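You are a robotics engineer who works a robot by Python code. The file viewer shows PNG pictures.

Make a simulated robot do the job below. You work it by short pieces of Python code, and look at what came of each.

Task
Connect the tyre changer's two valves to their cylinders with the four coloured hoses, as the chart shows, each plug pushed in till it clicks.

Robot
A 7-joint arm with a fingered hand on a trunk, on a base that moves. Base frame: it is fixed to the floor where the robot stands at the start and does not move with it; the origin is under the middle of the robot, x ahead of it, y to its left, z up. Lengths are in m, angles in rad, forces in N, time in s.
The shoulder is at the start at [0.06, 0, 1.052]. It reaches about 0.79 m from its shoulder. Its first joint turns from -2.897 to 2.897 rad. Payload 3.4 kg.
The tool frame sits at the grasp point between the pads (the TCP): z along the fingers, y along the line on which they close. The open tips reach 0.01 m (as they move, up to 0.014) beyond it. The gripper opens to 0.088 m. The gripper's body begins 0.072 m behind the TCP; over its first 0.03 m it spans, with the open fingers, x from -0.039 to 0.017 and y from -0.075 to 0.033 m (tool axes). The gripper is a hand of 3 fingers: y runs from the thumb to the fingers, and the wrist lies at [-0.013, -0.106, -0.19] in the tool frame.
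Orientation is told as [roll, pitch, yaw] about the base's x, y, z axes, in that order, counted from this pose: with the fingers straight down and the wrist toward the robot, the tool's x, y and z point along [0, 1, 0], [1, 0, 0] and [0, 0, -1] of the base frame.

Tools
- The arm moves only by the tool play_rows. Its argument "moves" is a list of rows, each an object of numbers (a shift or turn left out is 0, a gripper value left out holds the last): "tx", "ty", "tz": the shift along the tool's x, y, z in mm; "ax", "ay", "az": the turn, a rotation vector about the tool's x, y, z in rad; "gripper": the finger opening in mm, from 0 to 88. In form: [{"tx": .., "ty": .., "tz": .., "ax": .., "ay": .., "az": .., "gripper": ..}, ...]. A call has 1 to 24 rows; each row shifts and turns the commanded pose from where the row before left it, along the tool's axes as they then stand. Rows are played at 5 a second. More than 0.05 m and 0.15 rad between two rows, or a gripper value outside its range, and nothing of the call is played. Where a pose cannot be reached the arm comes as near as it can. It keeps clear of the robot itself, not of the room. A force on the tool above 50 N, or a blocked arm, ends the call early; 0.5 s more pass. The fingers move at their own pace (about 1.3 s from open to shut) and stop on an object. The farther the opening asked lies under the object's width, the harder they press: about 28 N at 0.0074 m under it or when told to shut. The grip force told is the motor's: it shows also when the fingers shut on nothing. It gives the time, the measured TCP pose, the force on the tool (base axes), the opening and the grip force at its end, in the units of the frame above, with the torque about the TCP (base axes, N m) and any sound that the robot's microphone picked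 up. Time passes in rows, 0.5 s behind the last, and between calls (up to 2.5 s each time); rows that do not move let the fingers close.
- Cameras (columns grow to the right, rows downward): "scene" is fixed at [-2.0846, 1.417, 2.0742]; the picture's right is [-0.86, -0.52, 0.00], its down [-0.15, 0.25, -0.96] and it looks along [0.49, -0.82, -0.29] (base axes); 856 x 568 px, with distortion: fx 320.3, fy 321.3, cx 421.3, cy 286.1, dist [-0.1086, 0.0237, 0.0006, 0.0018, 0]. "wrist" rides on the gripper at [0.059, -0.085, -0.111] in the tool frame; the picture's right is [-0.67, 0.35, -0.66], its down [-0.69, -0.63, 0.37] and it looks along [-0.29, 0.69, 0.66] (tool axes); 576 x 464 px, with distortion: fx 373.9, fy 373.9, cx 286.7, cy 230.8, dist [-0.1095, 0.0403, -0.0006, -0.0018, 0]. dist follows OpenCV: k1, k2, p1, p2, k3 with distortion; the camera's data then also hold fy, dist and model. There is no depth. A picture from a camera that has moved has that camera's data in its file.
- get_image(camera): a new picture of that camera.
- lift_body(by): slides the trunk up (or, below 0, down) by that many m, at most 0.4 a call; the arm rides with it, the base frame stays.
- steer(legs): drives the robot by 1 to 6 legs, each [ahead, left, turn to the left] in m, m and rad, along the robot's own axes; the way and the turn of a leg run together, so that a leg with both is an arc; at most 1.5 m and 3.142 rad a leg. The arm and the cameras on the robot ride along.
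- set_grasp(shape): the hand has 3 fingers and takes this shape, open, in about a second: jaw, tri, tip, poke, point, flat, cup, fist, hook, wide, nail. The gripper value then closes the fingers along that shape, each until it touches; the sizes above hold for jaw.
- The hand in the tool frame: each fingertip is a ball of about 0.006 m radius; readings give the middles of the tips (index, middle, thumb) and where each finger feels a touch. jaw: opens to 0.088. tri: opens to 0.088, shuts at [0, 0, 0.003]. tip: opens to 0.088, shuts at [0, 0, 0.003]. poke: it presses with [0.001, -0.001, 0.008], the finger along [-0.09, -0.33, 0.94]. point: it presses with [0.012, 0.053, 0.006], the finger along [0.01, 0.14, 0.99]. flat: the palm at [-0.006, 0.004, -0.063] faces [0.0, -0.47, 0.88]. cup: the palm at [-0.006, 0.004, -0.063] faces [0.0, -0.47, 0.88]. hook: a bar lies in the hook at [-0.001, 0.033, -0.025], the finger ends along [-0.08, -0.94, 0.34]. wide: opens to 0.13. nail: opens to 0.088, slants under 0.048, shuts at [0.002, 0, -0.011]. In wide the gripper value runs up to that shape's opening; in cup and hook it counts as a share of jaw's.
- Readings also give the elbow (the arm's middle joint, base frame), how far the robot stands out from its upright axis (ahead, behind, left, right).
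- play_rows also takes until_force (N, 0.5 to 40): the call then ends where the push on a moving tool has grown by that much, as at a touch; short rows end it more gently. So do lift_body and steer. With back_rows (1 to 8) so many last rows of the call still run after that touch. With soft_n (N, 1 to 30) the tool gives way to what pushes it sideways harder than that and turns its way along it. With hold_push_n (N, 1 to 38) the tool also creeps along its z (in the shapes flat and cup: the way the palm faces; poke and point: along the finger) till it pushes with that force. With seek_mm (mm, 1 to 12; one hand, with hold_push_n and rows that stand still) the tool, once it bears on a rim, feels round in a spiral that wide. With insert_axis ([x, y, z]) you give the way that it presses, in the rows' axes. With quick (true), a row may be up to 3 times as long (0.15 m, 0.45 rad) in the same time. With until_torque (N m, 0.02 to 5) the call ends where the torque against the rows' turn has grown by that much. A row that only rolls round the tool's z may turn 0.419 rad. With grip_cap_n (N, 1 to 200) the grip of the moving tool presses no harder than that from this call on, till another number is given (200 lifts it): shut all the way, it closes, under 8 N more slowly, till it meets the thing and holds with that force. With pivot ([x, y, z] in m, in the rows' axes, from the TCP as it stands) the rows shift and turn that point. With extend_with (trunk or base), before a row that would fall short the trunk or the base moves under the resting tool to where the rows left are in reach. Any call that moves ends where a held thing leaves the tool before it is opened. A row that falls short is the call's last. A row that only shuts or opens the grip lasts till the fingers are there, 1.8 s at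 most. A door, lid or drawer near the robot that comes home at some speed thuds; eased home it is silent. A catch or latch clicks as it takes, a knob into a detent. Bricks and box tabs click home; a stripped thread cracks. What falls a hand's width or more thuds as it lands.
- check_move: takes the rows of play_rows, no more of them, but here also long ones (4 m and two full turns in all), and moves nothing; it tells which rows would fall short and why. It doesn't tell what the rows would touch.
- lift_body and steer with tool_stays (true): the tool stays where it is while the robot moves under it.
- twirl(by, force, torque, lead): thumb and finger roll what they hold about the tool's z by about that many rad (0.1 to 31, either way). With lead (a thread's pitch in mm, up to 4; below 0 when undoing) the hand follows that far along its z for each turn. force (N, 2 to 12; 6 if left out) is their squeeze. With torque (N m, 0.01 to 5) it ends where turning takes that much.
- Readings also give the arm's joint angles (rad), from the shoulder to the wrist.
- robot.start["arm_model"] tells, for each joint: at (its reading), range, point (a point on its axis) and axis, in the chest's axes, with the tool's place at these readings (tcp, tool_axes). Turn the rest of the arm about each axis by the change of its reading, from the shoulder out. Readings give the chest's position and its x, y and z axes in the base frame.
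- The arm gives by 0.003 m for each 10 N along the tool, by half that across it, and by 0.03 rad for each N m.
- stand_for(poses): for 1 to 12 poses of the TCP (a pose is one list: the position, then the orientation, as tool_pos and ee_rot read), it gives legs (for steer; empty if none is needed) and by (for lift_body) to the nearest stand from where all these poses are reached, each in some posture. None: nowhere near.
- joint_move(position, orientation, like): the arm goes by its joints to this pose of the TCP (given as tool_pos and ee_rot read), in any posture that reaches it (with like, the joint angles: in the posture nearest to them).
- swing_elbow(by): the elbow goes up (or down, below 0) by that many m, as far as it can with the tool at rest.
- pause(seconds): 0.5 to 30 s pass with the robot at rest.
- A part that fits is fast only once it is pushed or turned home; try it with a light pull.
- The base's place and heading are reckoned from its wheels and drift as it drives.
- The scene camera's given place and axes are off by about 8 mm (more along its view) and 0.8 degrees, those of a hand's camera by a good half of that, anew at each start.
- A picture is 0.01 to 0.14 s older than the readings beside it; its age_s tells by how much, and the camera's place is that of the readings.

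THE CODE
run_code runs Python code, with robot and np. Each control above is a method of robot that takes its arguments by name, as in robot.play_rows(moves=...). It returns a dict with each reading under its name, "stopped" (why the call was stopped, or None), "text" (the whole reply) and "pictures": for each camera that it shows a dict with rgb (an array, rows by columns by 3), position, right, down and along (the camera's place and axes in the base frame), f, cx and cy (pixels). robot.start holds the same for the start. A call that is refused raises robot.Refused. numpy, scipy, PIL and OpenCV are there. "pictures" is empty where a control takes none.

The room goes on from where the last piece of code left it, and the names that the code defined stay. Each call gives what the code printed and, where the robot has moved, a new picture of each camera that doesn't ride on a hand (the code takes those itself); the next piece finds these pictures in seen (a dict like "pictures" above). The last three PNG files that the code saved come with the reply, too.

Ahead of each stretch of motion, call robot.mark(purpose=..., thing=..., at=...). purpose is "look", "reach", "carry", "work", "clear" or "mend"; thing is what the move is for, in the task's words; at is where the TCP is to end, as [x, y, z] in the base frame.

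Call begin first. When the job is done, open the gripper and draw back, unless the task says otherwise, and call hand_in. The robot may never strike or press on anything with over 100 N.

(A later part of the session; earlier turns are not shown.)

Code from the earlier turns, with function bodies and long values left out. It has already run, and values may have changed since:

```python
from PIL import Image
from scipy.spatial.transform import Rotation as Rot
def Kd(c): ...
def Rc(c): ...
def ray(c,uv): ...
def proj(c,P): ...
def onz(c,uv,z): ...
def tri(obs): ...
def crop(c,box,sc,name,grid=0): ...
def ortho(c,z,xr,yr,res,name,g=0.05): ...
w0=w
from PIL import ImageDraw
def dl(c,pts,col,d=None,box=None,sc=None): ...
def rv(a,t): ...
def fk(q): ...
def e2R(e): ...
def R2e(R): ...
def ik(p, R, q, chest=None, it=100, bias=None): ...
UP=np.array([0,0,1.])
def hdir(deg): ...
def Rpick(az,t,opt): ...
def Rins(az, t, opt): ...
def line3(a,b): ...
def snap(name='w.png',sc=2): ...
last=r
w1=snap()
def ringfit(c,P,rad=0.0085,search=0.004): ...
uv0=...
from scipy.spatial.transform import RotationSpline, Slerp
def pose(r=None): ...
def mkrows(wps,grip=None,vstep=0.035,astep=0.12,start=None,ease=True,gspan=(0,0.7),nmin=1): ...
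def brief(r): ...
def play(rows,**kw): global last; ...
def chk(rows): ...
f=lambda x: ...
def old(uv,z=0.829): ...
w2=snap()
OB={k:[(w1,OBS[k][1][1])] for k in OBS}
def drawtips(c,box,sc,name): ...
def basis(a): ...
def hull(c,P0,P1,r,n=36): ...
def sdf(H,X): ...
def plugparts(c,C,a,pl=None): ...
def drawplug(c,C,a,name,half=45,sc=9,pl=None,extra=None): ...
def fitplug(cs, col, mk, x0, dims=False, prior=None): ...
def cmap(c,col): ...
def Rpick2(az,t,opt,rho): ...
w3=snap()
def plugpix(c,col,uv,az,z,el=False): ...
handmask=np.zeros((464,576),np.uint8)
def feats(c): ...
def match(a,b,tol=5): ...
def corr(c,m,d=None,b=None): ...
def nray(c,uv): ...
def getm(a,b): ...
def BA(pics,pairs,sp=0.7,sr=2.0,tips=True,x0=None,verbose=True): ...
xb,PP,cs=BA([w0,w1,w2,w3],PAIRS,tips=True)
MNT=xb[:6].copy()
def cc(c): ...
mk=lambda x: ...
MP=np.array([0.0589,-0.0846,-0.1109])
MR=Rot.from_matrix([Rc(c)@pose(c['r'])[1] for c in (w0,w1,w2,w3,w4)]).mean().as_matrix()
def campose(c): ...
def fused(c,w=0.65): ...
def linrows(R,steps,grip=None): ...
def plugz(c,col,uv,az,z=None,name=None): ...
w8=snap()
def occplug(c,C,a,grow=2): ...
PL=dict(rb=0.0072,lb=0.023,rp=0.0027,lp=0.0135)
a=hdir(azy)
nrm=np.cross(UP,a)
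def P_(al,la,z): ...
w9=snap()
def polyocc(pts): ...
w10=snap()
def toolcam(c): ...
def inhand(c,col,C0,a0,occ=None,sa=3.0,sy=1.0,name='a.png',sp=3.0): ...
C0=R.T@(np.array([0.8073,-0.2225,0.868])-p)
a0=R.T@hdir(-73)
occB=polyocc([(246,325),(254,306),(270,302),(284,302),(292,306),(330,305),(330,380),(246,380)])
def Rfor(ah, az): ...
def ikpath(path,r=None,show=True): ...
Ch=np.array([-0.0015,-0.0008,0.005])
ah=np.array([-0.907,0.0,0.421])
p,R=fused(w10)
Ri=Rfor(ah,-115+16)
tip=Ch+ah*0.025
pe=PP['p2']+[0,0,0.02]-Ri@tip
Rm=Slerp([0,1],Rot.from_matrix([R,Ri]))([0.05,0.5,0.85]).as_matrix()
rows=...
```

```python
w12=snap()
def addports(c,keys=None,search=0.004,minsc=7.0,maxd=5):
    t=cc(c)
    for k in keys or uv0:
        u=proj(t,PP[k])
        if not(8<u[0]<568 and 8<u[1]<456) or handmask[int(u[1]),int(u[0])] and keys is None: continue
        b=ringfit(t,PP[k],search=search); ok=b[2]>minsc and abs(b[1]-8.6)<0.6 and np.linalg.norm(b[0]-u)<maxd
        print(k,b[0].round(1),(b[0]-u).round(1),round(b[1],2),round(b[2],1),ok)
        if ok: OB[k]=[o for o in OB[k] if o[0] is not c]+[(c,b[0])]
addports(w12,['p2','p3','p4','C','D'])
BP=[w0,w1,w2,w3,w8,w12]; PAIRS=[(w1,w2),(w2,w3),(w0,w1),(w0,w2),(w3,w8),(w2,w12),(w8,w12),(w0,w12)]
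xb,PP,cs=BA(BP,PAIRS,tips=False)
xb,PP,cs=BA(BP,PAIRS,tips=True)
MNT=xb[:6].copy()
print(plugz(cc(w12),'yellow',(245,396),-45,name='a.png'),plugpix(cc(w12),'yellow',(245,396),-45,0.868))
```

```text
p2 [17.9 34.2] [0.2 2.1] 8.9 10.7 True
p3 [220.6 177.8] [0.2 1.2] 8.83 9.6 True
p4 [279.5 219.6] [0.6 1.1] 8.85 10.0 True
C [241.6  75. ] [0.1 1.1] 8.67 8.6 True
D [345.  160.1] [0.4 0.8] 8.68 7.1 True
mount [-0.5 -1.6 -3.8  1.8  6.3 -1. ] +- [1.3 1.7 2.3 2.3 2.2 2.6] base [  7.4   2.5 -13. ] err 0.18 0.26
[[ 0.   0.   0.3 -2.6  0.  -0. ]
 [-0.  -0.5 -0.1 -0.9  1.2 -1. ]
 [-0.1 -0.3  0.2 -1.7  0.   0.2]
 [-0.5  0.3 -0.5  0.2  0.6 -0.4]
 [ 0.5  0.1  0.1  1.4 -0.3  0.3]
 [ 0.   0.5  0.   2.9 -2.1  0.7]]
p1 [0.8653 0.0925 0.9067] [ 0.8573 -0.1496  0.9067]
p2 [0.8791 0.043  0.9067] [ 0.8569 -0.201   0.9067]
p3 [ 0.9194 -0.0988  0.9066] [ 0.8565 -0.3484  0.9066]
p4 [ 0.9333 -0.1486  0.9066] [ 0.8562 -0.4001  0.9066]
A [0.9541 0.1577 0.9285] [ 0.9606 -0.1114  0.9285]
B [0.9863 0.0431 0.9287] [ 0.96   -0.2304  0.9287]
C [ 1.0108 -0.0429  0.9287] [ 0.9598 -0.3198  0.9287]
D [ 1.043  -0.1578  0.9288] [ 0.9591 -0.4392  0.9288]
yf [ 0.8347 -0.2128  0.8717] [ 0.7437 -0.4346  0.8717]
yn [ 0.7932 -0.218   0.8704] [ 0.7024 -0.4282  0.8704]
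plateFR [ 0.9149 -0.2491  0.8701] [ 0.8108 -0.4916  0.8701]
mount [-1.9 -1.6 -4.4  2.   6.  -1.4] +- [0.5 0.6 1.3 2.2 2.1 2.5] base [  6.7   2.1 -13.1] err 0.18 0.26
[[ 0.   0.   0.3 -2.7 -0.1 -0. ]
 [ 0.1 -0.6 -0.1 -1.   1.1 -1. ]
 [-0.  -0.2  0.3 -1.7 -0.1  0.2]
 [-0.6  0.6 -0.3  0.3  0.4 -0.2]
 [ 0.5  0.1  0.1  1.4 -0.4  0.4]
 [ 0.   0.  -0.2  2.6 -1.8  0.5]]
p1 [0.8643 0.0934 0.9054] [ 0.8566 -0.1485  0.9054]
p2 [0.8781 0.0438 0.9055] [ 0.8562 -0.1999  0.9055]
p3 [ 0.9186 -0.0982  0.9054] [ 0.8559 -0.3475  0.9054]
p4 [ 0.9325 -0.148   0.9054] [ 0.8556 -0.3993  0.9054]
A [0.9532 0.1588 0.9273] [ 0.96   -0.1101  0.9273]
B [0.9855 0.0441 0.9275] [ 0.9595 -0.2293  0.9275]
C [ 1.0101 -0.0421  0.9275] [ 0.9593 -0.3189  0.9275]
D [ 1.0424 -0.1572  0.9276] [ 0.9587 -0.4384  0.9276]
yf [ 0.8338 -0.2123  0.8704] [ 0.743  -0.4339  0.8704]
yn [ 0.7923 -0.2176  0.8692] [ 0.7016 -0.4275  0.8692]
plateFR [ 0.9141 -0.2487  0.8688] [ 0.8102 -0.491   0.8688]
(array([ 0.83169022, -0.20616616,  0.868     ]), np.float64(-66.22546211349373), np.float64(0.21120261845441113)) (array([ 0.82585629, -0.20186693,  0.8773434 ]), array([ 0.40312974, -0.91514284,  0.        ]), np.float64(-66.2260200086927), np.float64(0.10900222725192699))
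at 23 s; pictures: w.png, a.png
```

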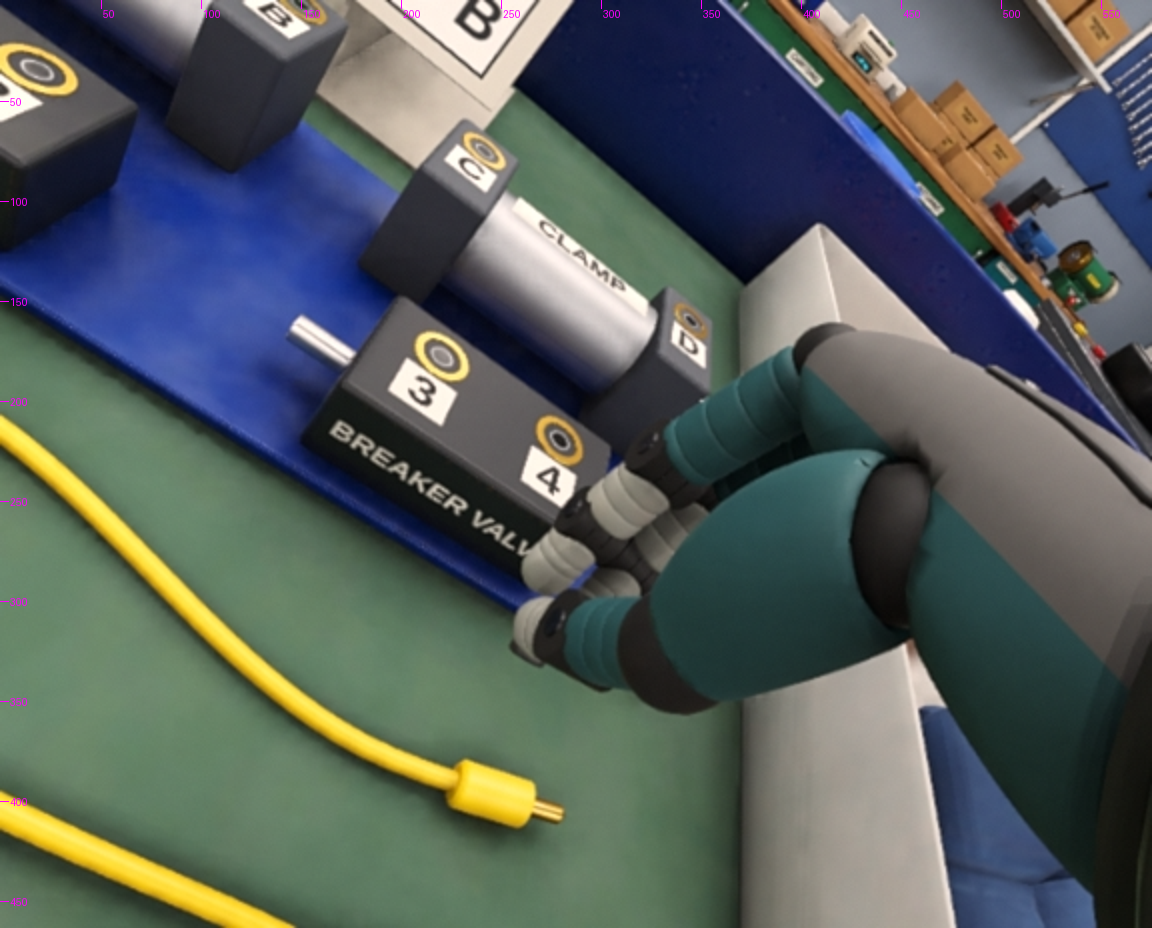

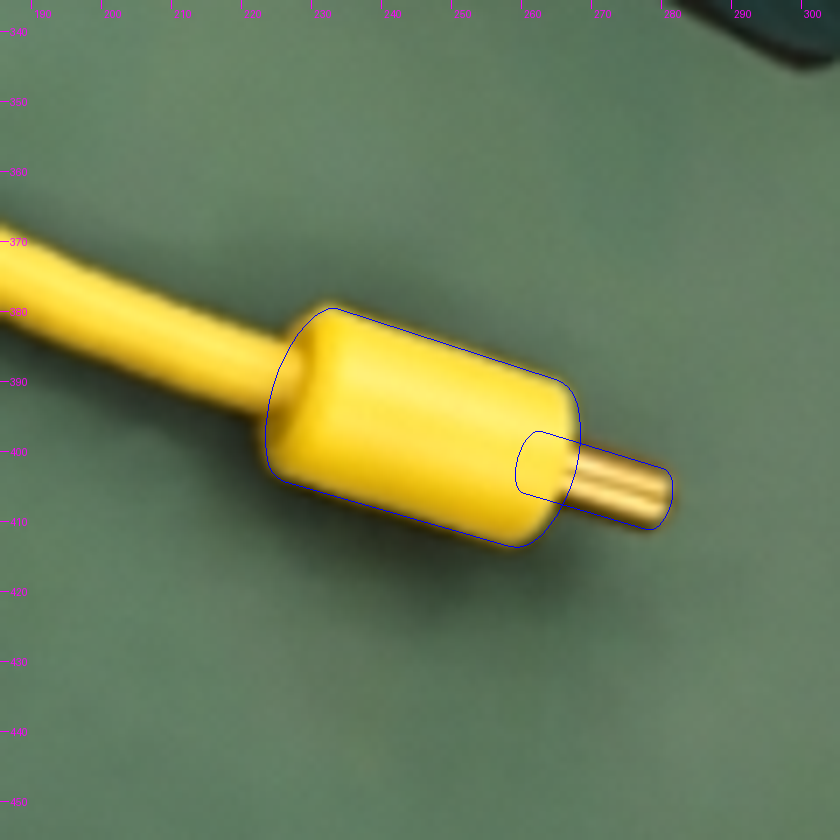

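```python
PL=dict(rb=0.0075,lb=0.0238,rp=0.0027,lp=0.0138)
Cy=np.array([0.8313,-0.2058,0.8685]); azy=-66.2; a=hdir(azy); nrm=np.cross(UP,a)
robot.mark(purpose='mend',thing='yellow hose plug',at=Cy.tolist())
last=robot.set_grasp(shape='nail'); brief(last); w13=snap('a.png')
Rg=Rpick2(azy,25,'B',0)
st=fused(w13)
rows=mkrows([(Cy+[0,0,0.04],Rg)],start=st,grip=26,gspan=(0,1),vstep=0.02,astep=0.11)
chk(rows); ikpath(mkrows.path[1::2])
```

```text
stopped None
time_s 23.6
tool_pos [0.8198, -0.1626, 0.9572]
ee_rot [0.121, -0.123, 0.127]
contact_force [0.4, -1.1, 0.3]
moment [0.01, -0.01, -0.01]
finger_gap 0.0797
grasp_force 0.1
fingertips [[0.0013, 0.0451, 0.0034], [-0.0071, -0.0048, -0.0366], [-0.0002, -0.0481, 0.0023]]
joint angles [2.375, 0.192, 1.834, 2.358, -2.217, -0.269, 1.892]
elbow [0.445, -0.1841, 1.3093]
   robot x, y, heading: [0.3829, -0.1507, 0.276]
   chest position: [0.3777, -0.1482, 1.0533]
8 every row is in reach
fingertips at the last pose, as now bent (base frame): [[0.877, -0.186, 0.906], [0.825, -0.197, 0.947], [0.787, -0.226, 0.907]]
[ 2.31  0.14  1.78  2.36 -2.13 -0.23  1.73] 0.0 0.0 elbow [ 0.45 -0.17  1.31] wrist [ 0.7  -0.21  1.12]
[ 1.73  0.03  1.2   2.37 -1.82 -0.21  1.32] 0.0 0.0 elbow [ 0.47 -0.15  1.31] wrist [ 0.7  -0.2   1.11]
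[ 1.86  0.3   1.42  2.38 -1.81  0.13  1.01] 0.0 0.0 elbow [ 0.47 -0.22  1.3 ] wrist [ 0.71 -0.19  1.1 ]
[ 1.81  0.46  1.41  2.39 -1.97  0.32  0.98] 0.0 0.0 elbow [ 0.47 -0.25  1.28] wrist [ 0.71 -0.19  1.09]
at 24 s; pictures: scene, a.png
```

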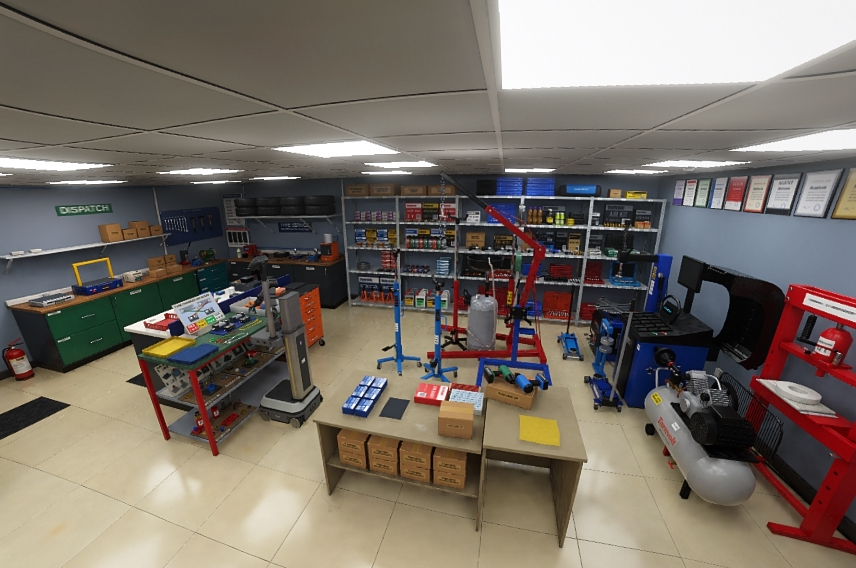

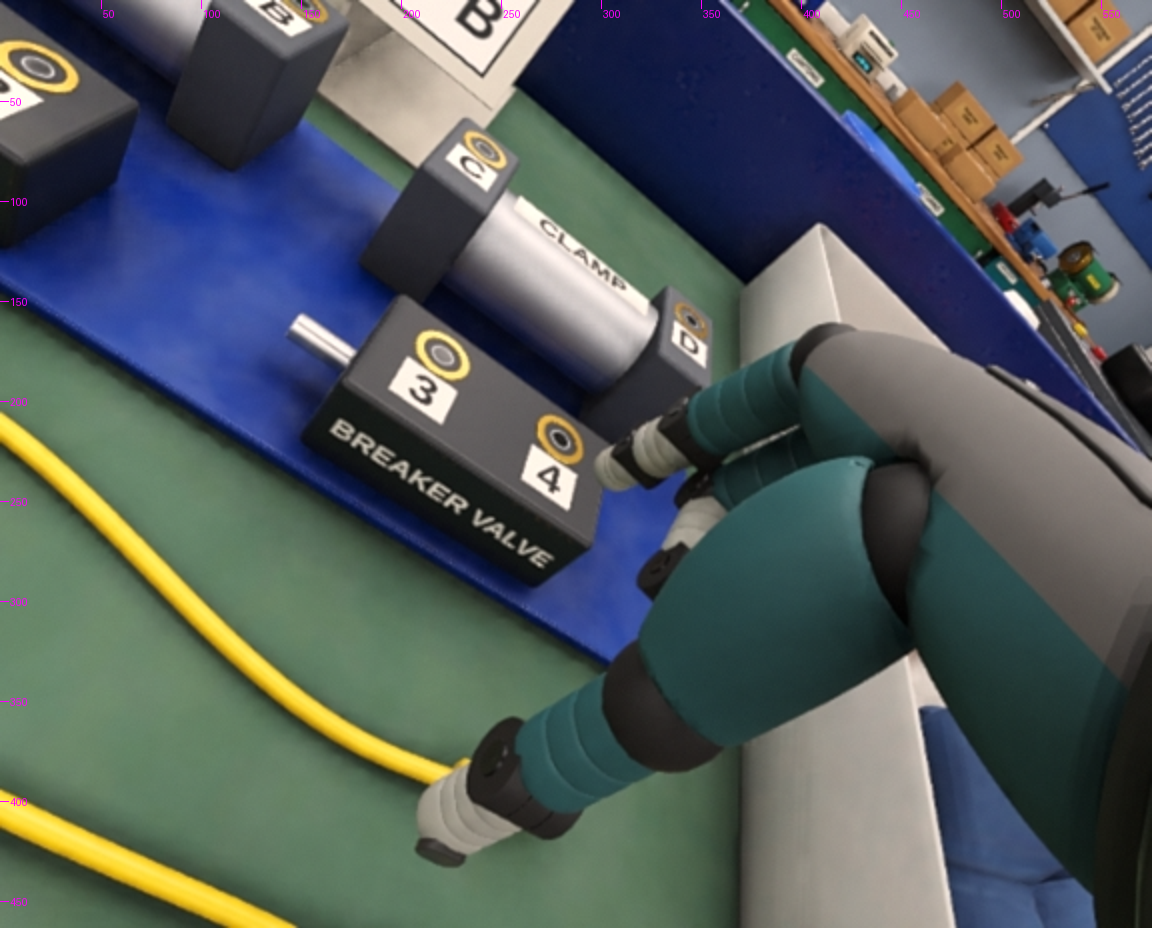

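```python
rows=mkrows([(Cy+[0,0,0.04],Rg)],start=st,grip=25,gspan=(0,1),vstep=0.02,astep=0.11)
play(rows); w14=snap(); drawtips(cc(w14),(225,215,385,385),6,'a.png')
```

```text
stopped None
time_s 28.4
tool_pos [0.8309, -0.2045, 0.9061]
ee_rot [-0.439, 0.006, 0.419]
contact_force [-0.3, -0.4, -0.1]
moment [0.0, 0.01, 0.03]
finger_gap 0.0246
grasp_force 0.0
fingertips [[0.0013, 0.0181, -0.0096], [-0.0069, -0.0025, -0.04], [0.0004, -0.0188, -0.012]]
joint angles [1.613, 0.223, 1.171, 2.386, -2.316, 0.136, 1.459]
elbow [0.4838, -0.1898, 1.3022]
   joints allow a turn about the tool's z of: [4.189, -5.585]
   robot x, y, heading: [0.3829, -0.1507, 0.276]
   chest position: [0.3777, -0.1482, 1.0533]
at 28 s; pictures: scene, w.png, a.png
```

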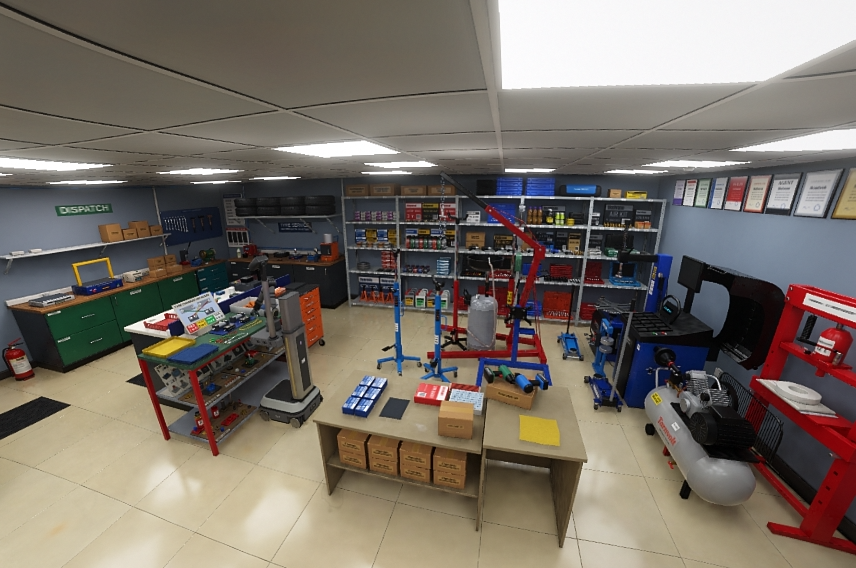

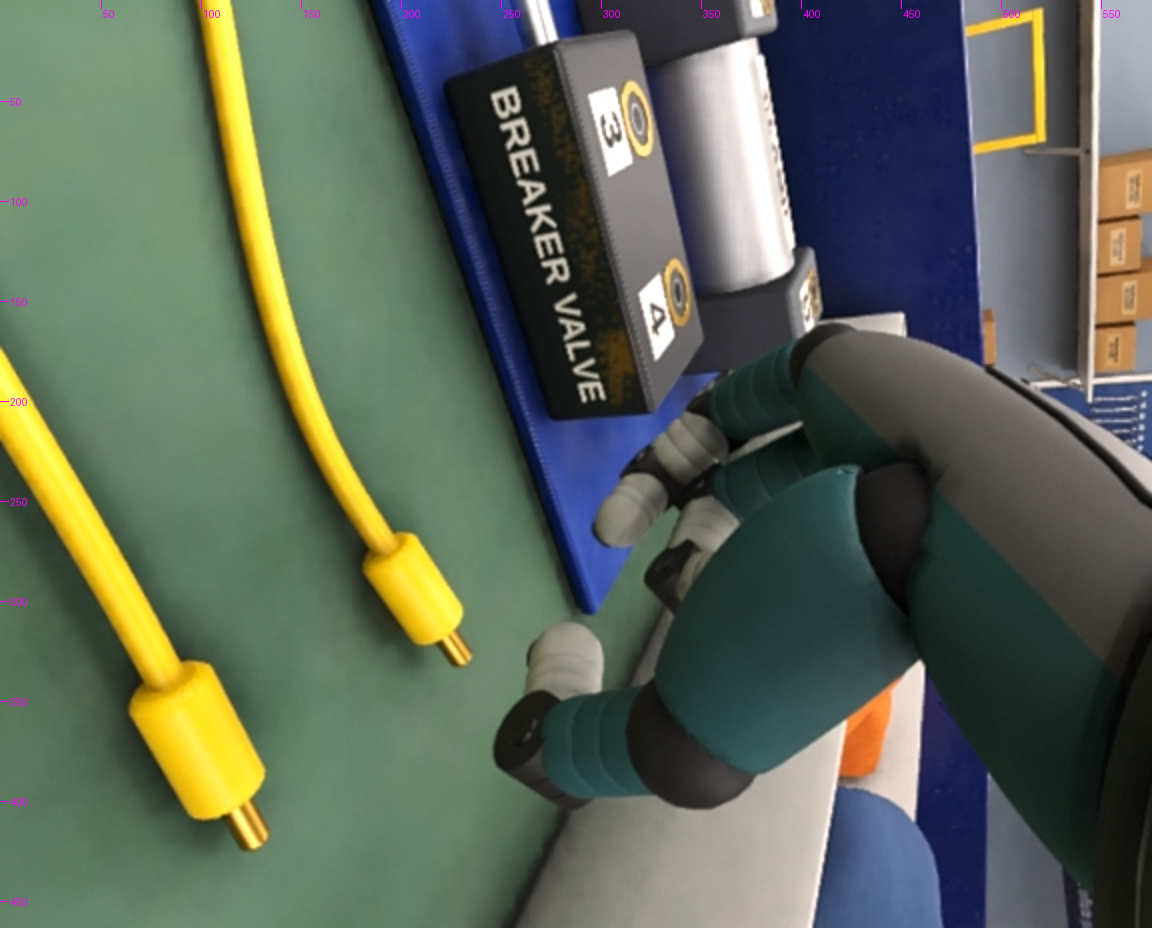

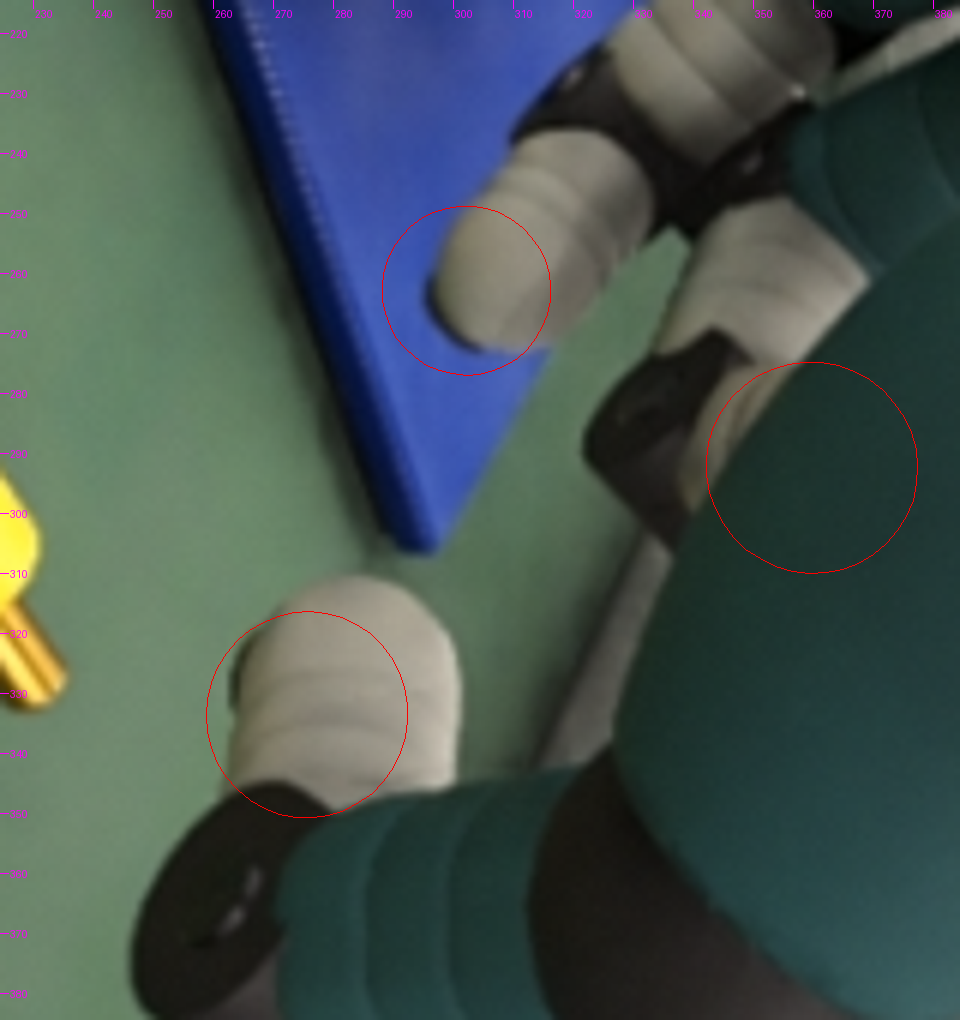

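```python
print(plugz(cc(w14),'yellow',(206,294),-66,name='a.png'))
mk=lambda x:[(Cy+x[:3]*1e-3,hdir(x[3]))]*2
x,e=fitplug([cc(w12),cc(w14)],'yellow',mk,[0,0,0,-66],dims=True); print(x.round(2),e,mk(x)[0][0])
print(plugz(cc(w14),'yellow',(98,370),-75))
def tipsim(c,box,sc):
    t=toolcam(c); im=crop(t,box,sc,None,10); d=ImageDraw.Draw(im)
    for P in np.array(c['r']['fingertips']):
        v,e1,e2=basis(P-t['position']); an=np.linspace(0,2*np.pi,40); dl(t,P+0.006*(np.outer(np.cos(an),e1)+np.outer(np.sin(an),e2)),'red',d,box,sc)
    return im
ims=[tipsim(c,(230,225,340,365),4) for c in (w2,w3,w8,w12,w14,w10)]
o=Image.new('RGB',(440*3,560*2))
for i,im in enumerate(ims): o.paste(im,(440*(i%3),560*(i//3)))
o.save('b.png')
```

```text
(array([ 0.83364103, -0.20424089,  0.868     ]), np.float64(-64.16746510157903), np.float64(0.13653388273394082))
[ -4.6    4.73   6.11 -64.74   7.19  21.58   2.95  13.97] 0.24793961700535347 [ 0.82670439 -0.20107053  0.87460565]
(array([ 0.77374194, -0.2058003 ,  0.868     ]), np.float64(-79.4602857909579), np.float64(0.2437982909695846))
at 28 s; pictures: a.png, b.png
```

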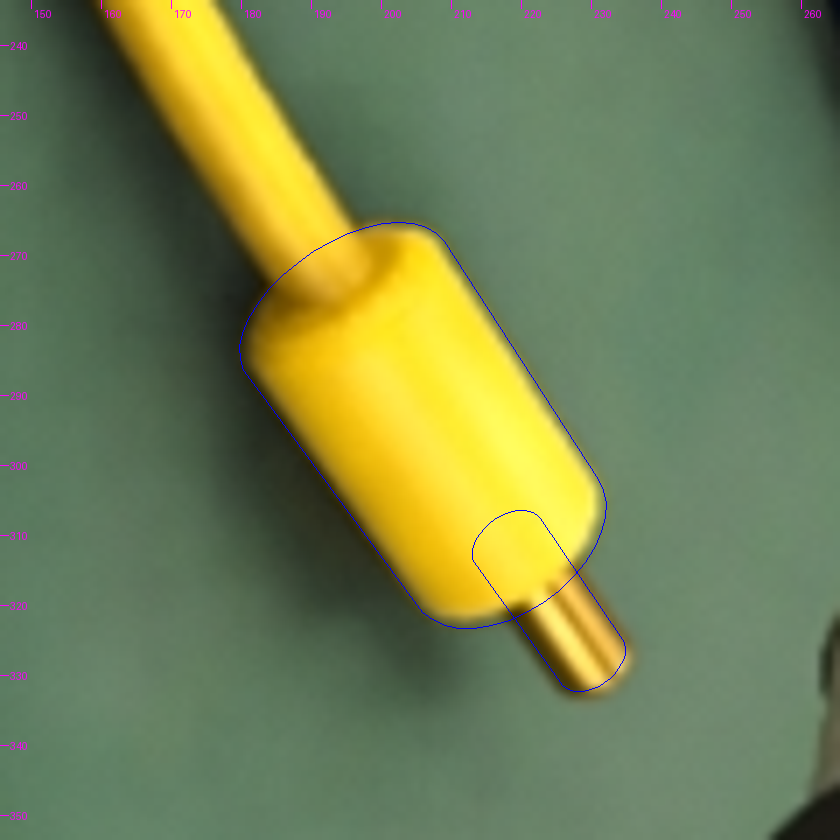

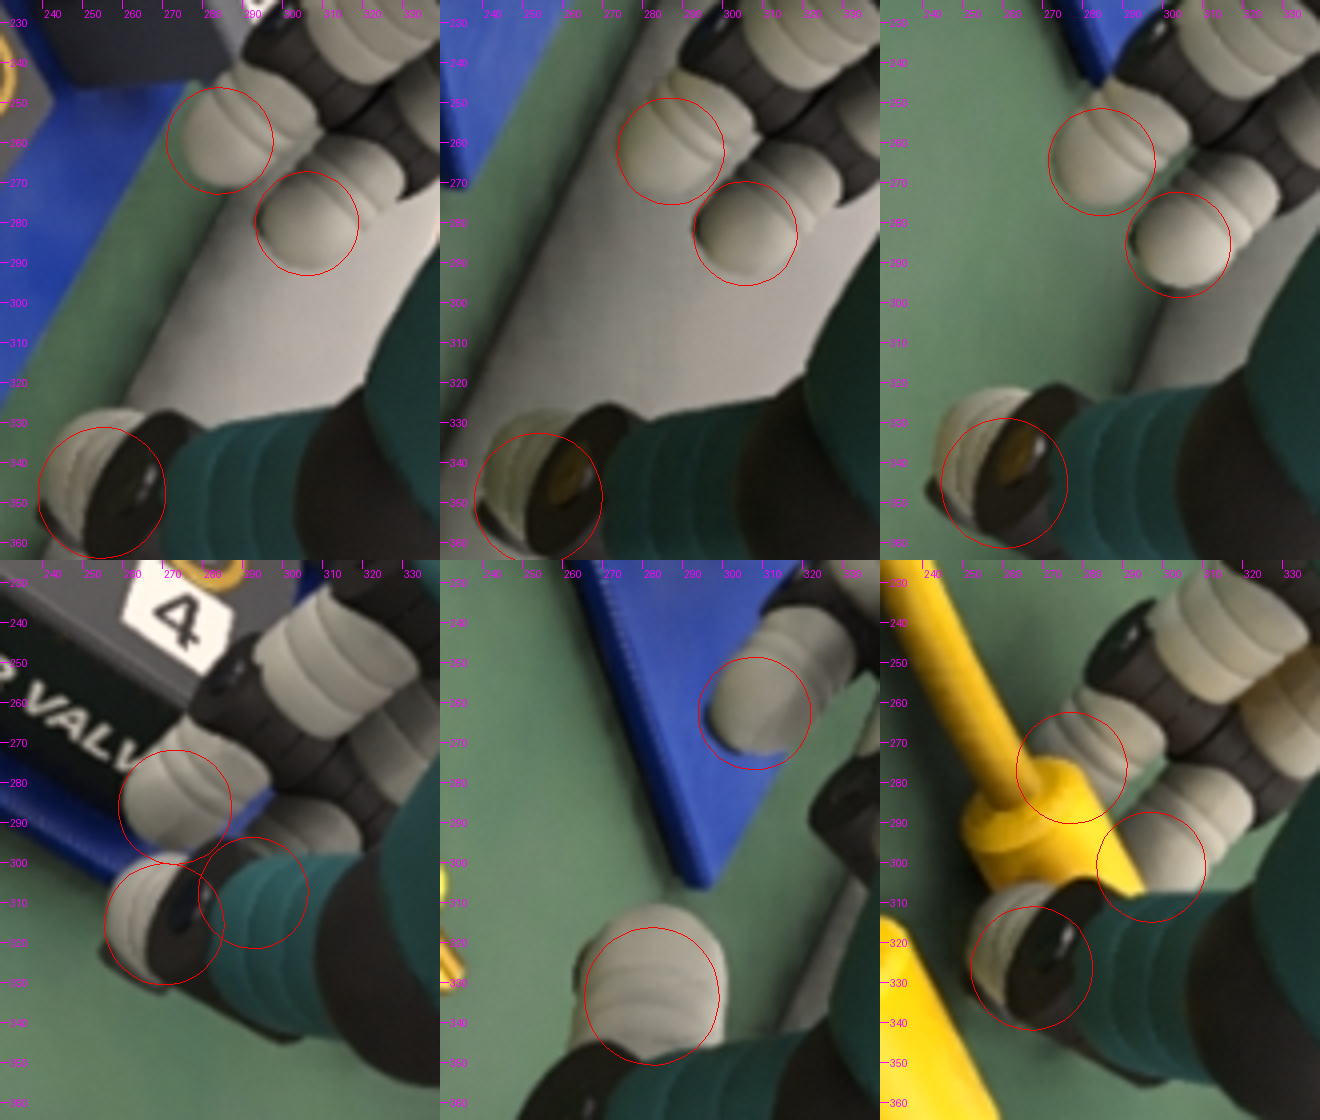

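```python
PL=dict(rb=0.0073,lb=0.023,rp=0.0028,lp=0.014)
Cy=np.array([0.832,-0.2038,0.8685]); azy=-65; a=hdir(azy); nrm=np.cross(UP,a)
G=np.array([0.001,0,-0.011])
Rg=Rpick2(azy,36,'B',3)
pg=Cy-0.001*a-Rg@G; print(pg,(Rg@(MP-G))[2])
st=fused(w14)
rows=mkrows([(pg+[0,0,0.022],Rg),(pg+[0,0,0.004],Rg)],start=st,vstep=0.012,astep=0.08)
chk(rows); play(rows)
rows=linrows(Rg,[[0,0,-0.0012]]*7)
play(rows,until_force=2.0); w15=snap(); p,R=fused(w15); print(p,p+R@G)
drawplug(cc(w15),Cy,a,'a.png',60,7)
```

```text
[ 0.83504601 -0.20930294  0.86019999] 0.04229628836091876
6 every row is in reach
fingertips at the last pose, as now bent (base frame): [[0.849, -0.196, 0.873], [0.824, -0.196, 0.901], [0.815, -0.211, 0.873]]
stopped None
time_s 30.2
tool_pos [0.8343, -0.2105, 0.8637]
ee_rot [-0.629, -0.057, 0.438]
contact_force [0.1, 0.0, 0.1]
moment [0.01, 0.01, -0.02]
finger_gap 0.0254
grasp_force 0.0
fingertips [[0.0009, 0.0183, -0.0103], [-0.0069, -0.0025, -0.04], [0.0004, -0.0188, -0.012]]
joint angles [1.513, 0.593, 1.094, 2.471, -2.655, 0.661, 1.475]
elbow [0.5152, -0.2703, 1.2606]
   joints allow a turn about the tool's z of: [1.92, -5.585]
   robot x, y, heading: [0.3829, -0.1507, 0.276]
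   chest position: [0.3779, -0.1471, 1.051]
stopped stopped in row 7: the force on the tool changed by as much as was asked; the commanded pose now lies on the row's line, as far along as the tool got
time_s 32.0
tool_pos [0.8343, -0.2095, 0.8598]
ee_rot [-0.629, -0.056, 0.438]
contact_force [-0.3, -0.1, 1.9]
moment [-0.01, 0.05, 0.03]
finger_gap 0.0248
grasp_force 0.1
fingertips [[0.0009, 0.0183, -0.0103], [-0.0069, -0.0025, -0.04], [0.0004, -0.0188, -0.012]]
joint angles [1.501, 0.613, 1.08, 2.47, -2.663, 0.675, 1.47]
elbow [0.5236, -0.2738, 1.2563]
   touch: [-, -, [0.0061, -0.0147, -0.006]]
   joints allow a turn about the tool's z of: [1.92, -5.585]
   robot x, y, heading: [0.3829, -0.1507, 0.276]
   chest position: [0.3777, -0.1471, 1.051]
   stopped in row 7: the force on the tool changed by as much as was asked; the commanded pose now lies on the row's line, as far along as the tool got
[ 0.83567031 -0.21026294  0.86014957] [ 0.83214689 -0.20387211  0.86844069]
at 32 s; pictures: scene, w.png, a.png
```

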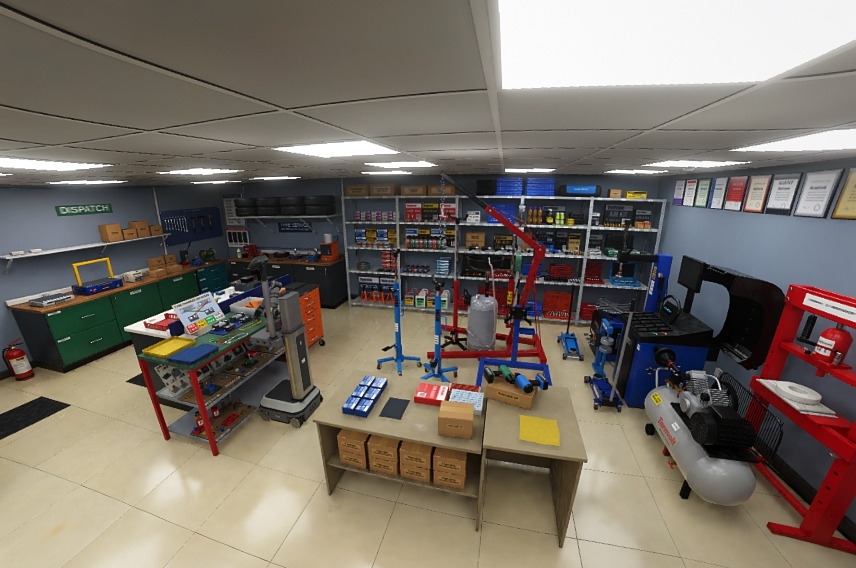

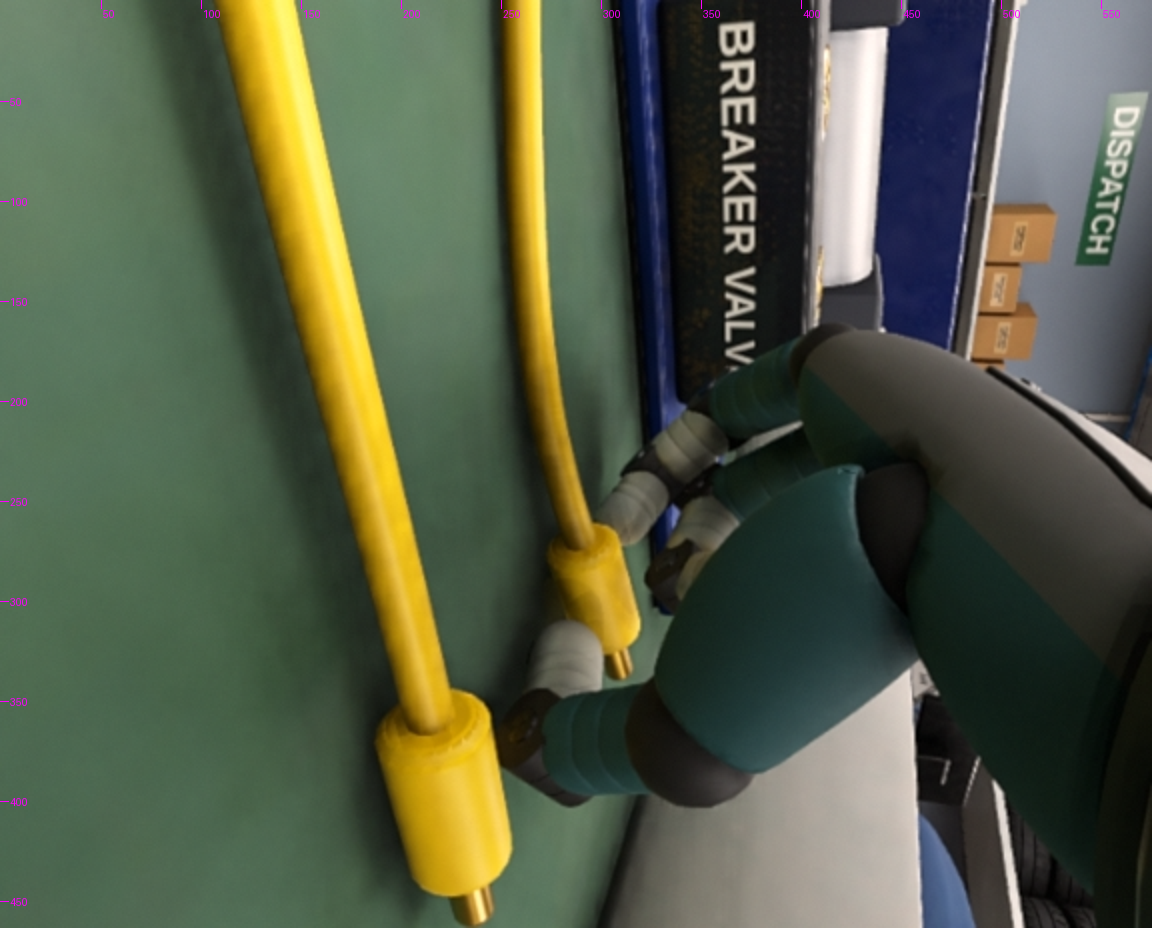

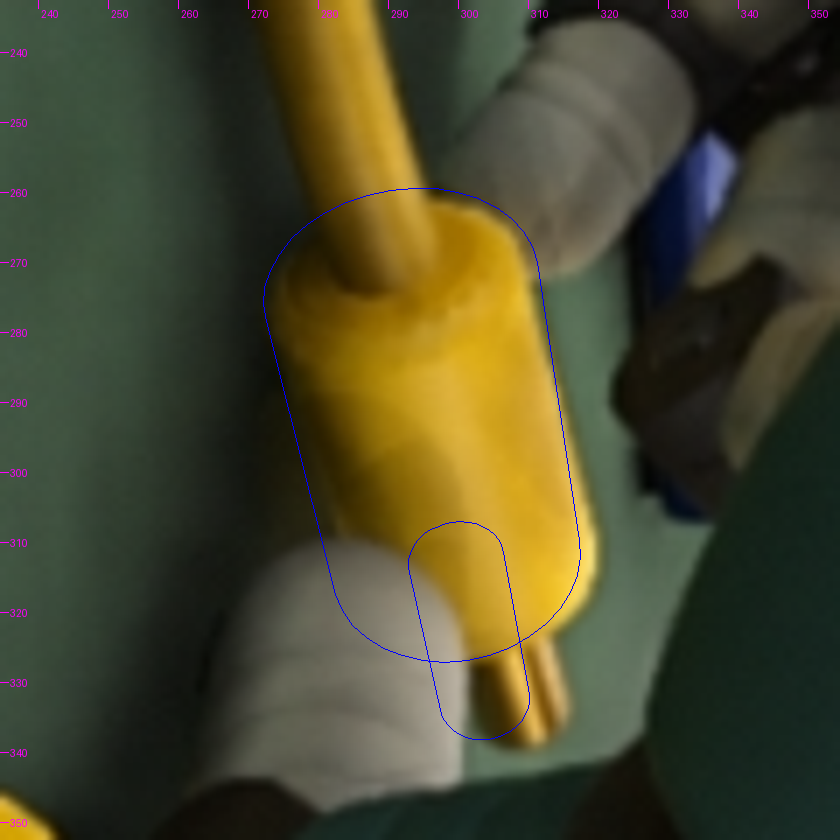

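```python
p,R=fused(w15); dn=(R.T@-UP).tolist()
play([dict(gripper=0.0),dict(gripper=0.0)],grip_cap_n=5,hold_push_n=3,insert_axis=dn); w16=snap(None); print(fused(w16)[0])
play(linrows(R,[[0,0,0.007]]*2)); w17=snap(None); print(fused(w17)[0])
def strip(cs,box=(250,235,350,355),sc=5,name='a.png'):
    o=Image.new('RGB',((box[2]-box[0])*sc*len(cs),(box[3]-box[1])*sc))
    for i,c in enumerate(cs): o.paste(crop(c,box,sc,None,10),((box[2]-box[0])*sc*i,0))
    o.save(name)
strip([w16,w17],sc=7)
```

```text
stopped None
time_s 33.7
tool_pos [0.8342, -0.2096, 0.8596]
ee_rot [-0.629, -0.057, 0.438]
contact_force [0.0, 0.0, 2.1]
moment [0.04, 0.01, 0.04]
finger_gap 0.0097
grasp_force 3.2
fingertips [[0.0029, 0.0095, -0.009], [-0.0075, -0.0023, -0.0459], [0.0021, -0.013, -0.0118]]
joint angles [1.501, 0.614, 1.08, 2.47, -2.665, 0.677, 1.471]
elbow [0.522, -0.2739, 1.2565]
   mean force: [0.22, -0.37, 1.88]
   touch: [[0.0031, 0.0051, -0.0094], -, [0.0029, -0.0088, -0.0116]]
   joints allow a turn about the tool's z of: [1.92, -5.585]
   robot x, y, heading: [0.3829, -0.1507, 0.276]
   chest position: [0.3777, -0.1471, 1.051]
[ 0.83558265 -0.21035212  0.85990194]
stopped None
time_s 34.7
tool_pos [0.8356, -0.2104, 0.874]
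ee_rot [-0.627, -0.058, 0.434]
contact_force [-0.6, 0.1, -0.3]
moment [-0.01, 0.01, -0.01]
finger_gap 0.0085
grasp_force 3.0
fingertips [[0.0029, 0.0095, -0.009], [-0.0068, -0.003, -0.045], [0.0024, -0.0149, -0.0117]]
joint angles [1.541, 0.545, 1.131, 2.475, -2.623, 0.623, 1.478]
elbow [0.5115, -0.2632, 1.2668]
   touch: [[0.0023, 0.0054, -0.0107], -, [0.0013, -0.0092, -0.0117]]
   joints allow a turn about the tool's z of: [1.92, -5.585]
   robot x, y, heading: [0.3829, -0.1507, 0.276]
   chest position: [0.3779, -0.1471, 1.051]
[ 0.83603484 -0.21036414  0.87367535]
at 35 s; pictures: scene, a.png
```

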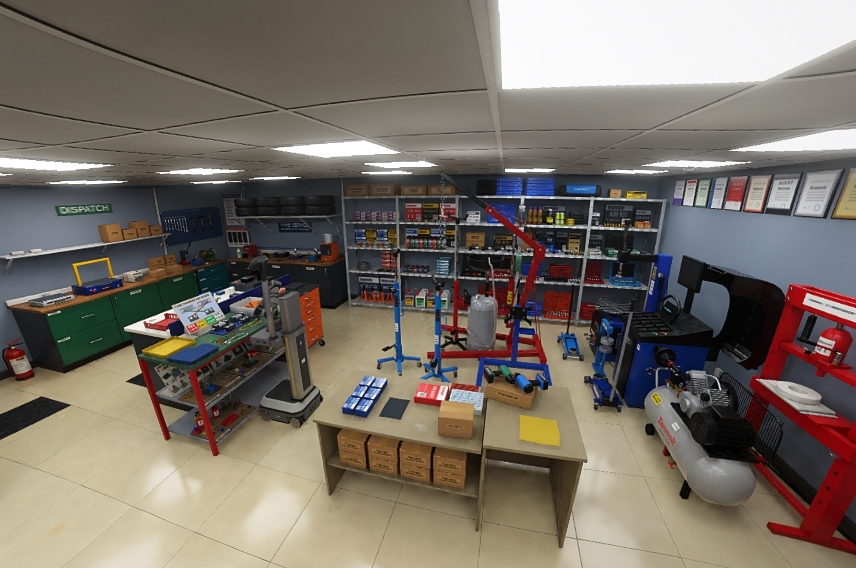

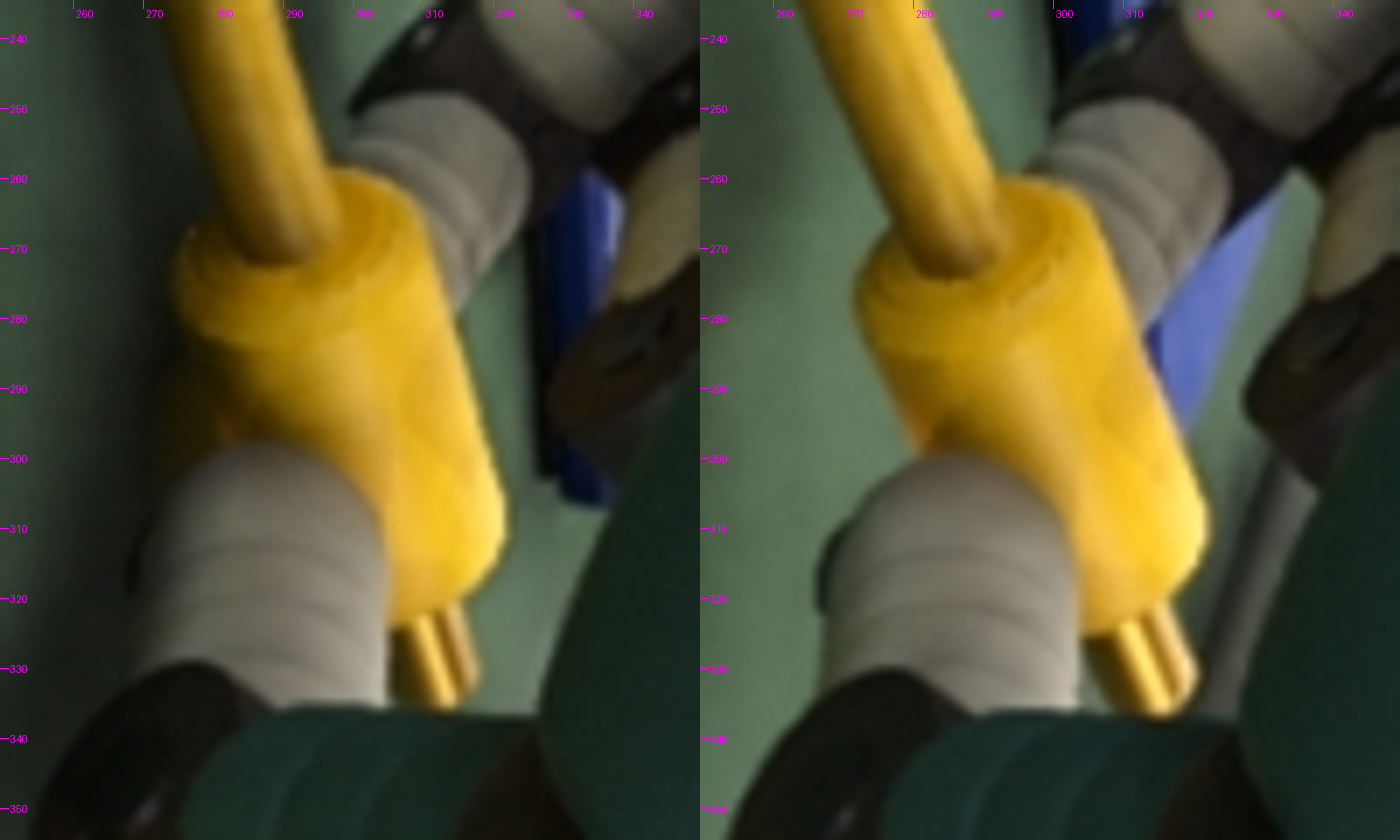

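```python
w18=snap(None)
last=robot.pause(seconds=1.5); brief(last); w19=snap(None)
strip([w17,w18,w19],sc=5)
occN=polyocc([(262,312),(272,299),(286,295),(298,300),(305,312),(305,334),(330,334),(330,380),(250,380)])
for c in (w16,w17,w18,w19): Ch,ah=inhand(c,'yellow',np.array([0.002,-0.002,-0.011]),np.array([-0.81,0,0.59]),occN,sa=10,name='b.png'); print(np.degrees(np.arctan2(ah[2],-ah[0])))
```

```text
stopped None
time_s 36.6
tool_pos [0.836, -0.2099, 0.8739]
ee_rot [-0.629, -0.057, 0.44]
contact_force [0.5, 0.4, 0.0]
moment [0.03, 0.03, 0.02]
finger_gap 0.0085
grasp_force 3.2
fingertips [[0.0029, 0.0095, -0.009], [-0.0068, -0.003, -0.045], [0.0022, -0.0142, -0.011]]
joint angles [1.538, 0.546, 1.131, 2.475, -2.621, 0.625, 1.477]
elbow [0.5133, -0.2603, 1.2686]
   mean force: [-0.05, 0.03, -0.06]
   touch: [[0.0022, 0.0051, -0.0113], -, [0.001, -0.0087, -0.0118]]
   robot x, y, heading: [0.3829, -0.1507, 0.276]
   chest position: [0.3779, -0.1471, 1.051]
inhand [ 2.67  4.86  0.54 -0.39  5.57] 0.197 C [-0.0005  0.0029 -0.0099] a [-0.861 -0.007  0.508] tip [-0.0224  0.0027  0.0031]
30.52157226651094
inhand [2.07 3.51 0.44 0.63 9.36] 0.173 C [ 0.0001  0.0015 -0.0101] a [-0.893  0.011  0.451] tip [-0.0227  0.0018  0.0014]
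26.794464420578144
inhand [ 2.37  3.79  0.3   0.31 10.26] 0.179 C [-0.0001  0.0018 -0.0098] a [-0.899  0.005  0.437] tip [-0.023   0.0019  0.0013]
25.9140773174075
inhand [ 2.26  3.67  0.36  0.43 10.18] 0.176 C [-0.      0.0017 -0.01  ] a [-0.899  0.007  0.438] tip [-0.023   0.0019  0.0012]
25.99575508808015
at 37 s; pictures: scene, a.png, b.png
```

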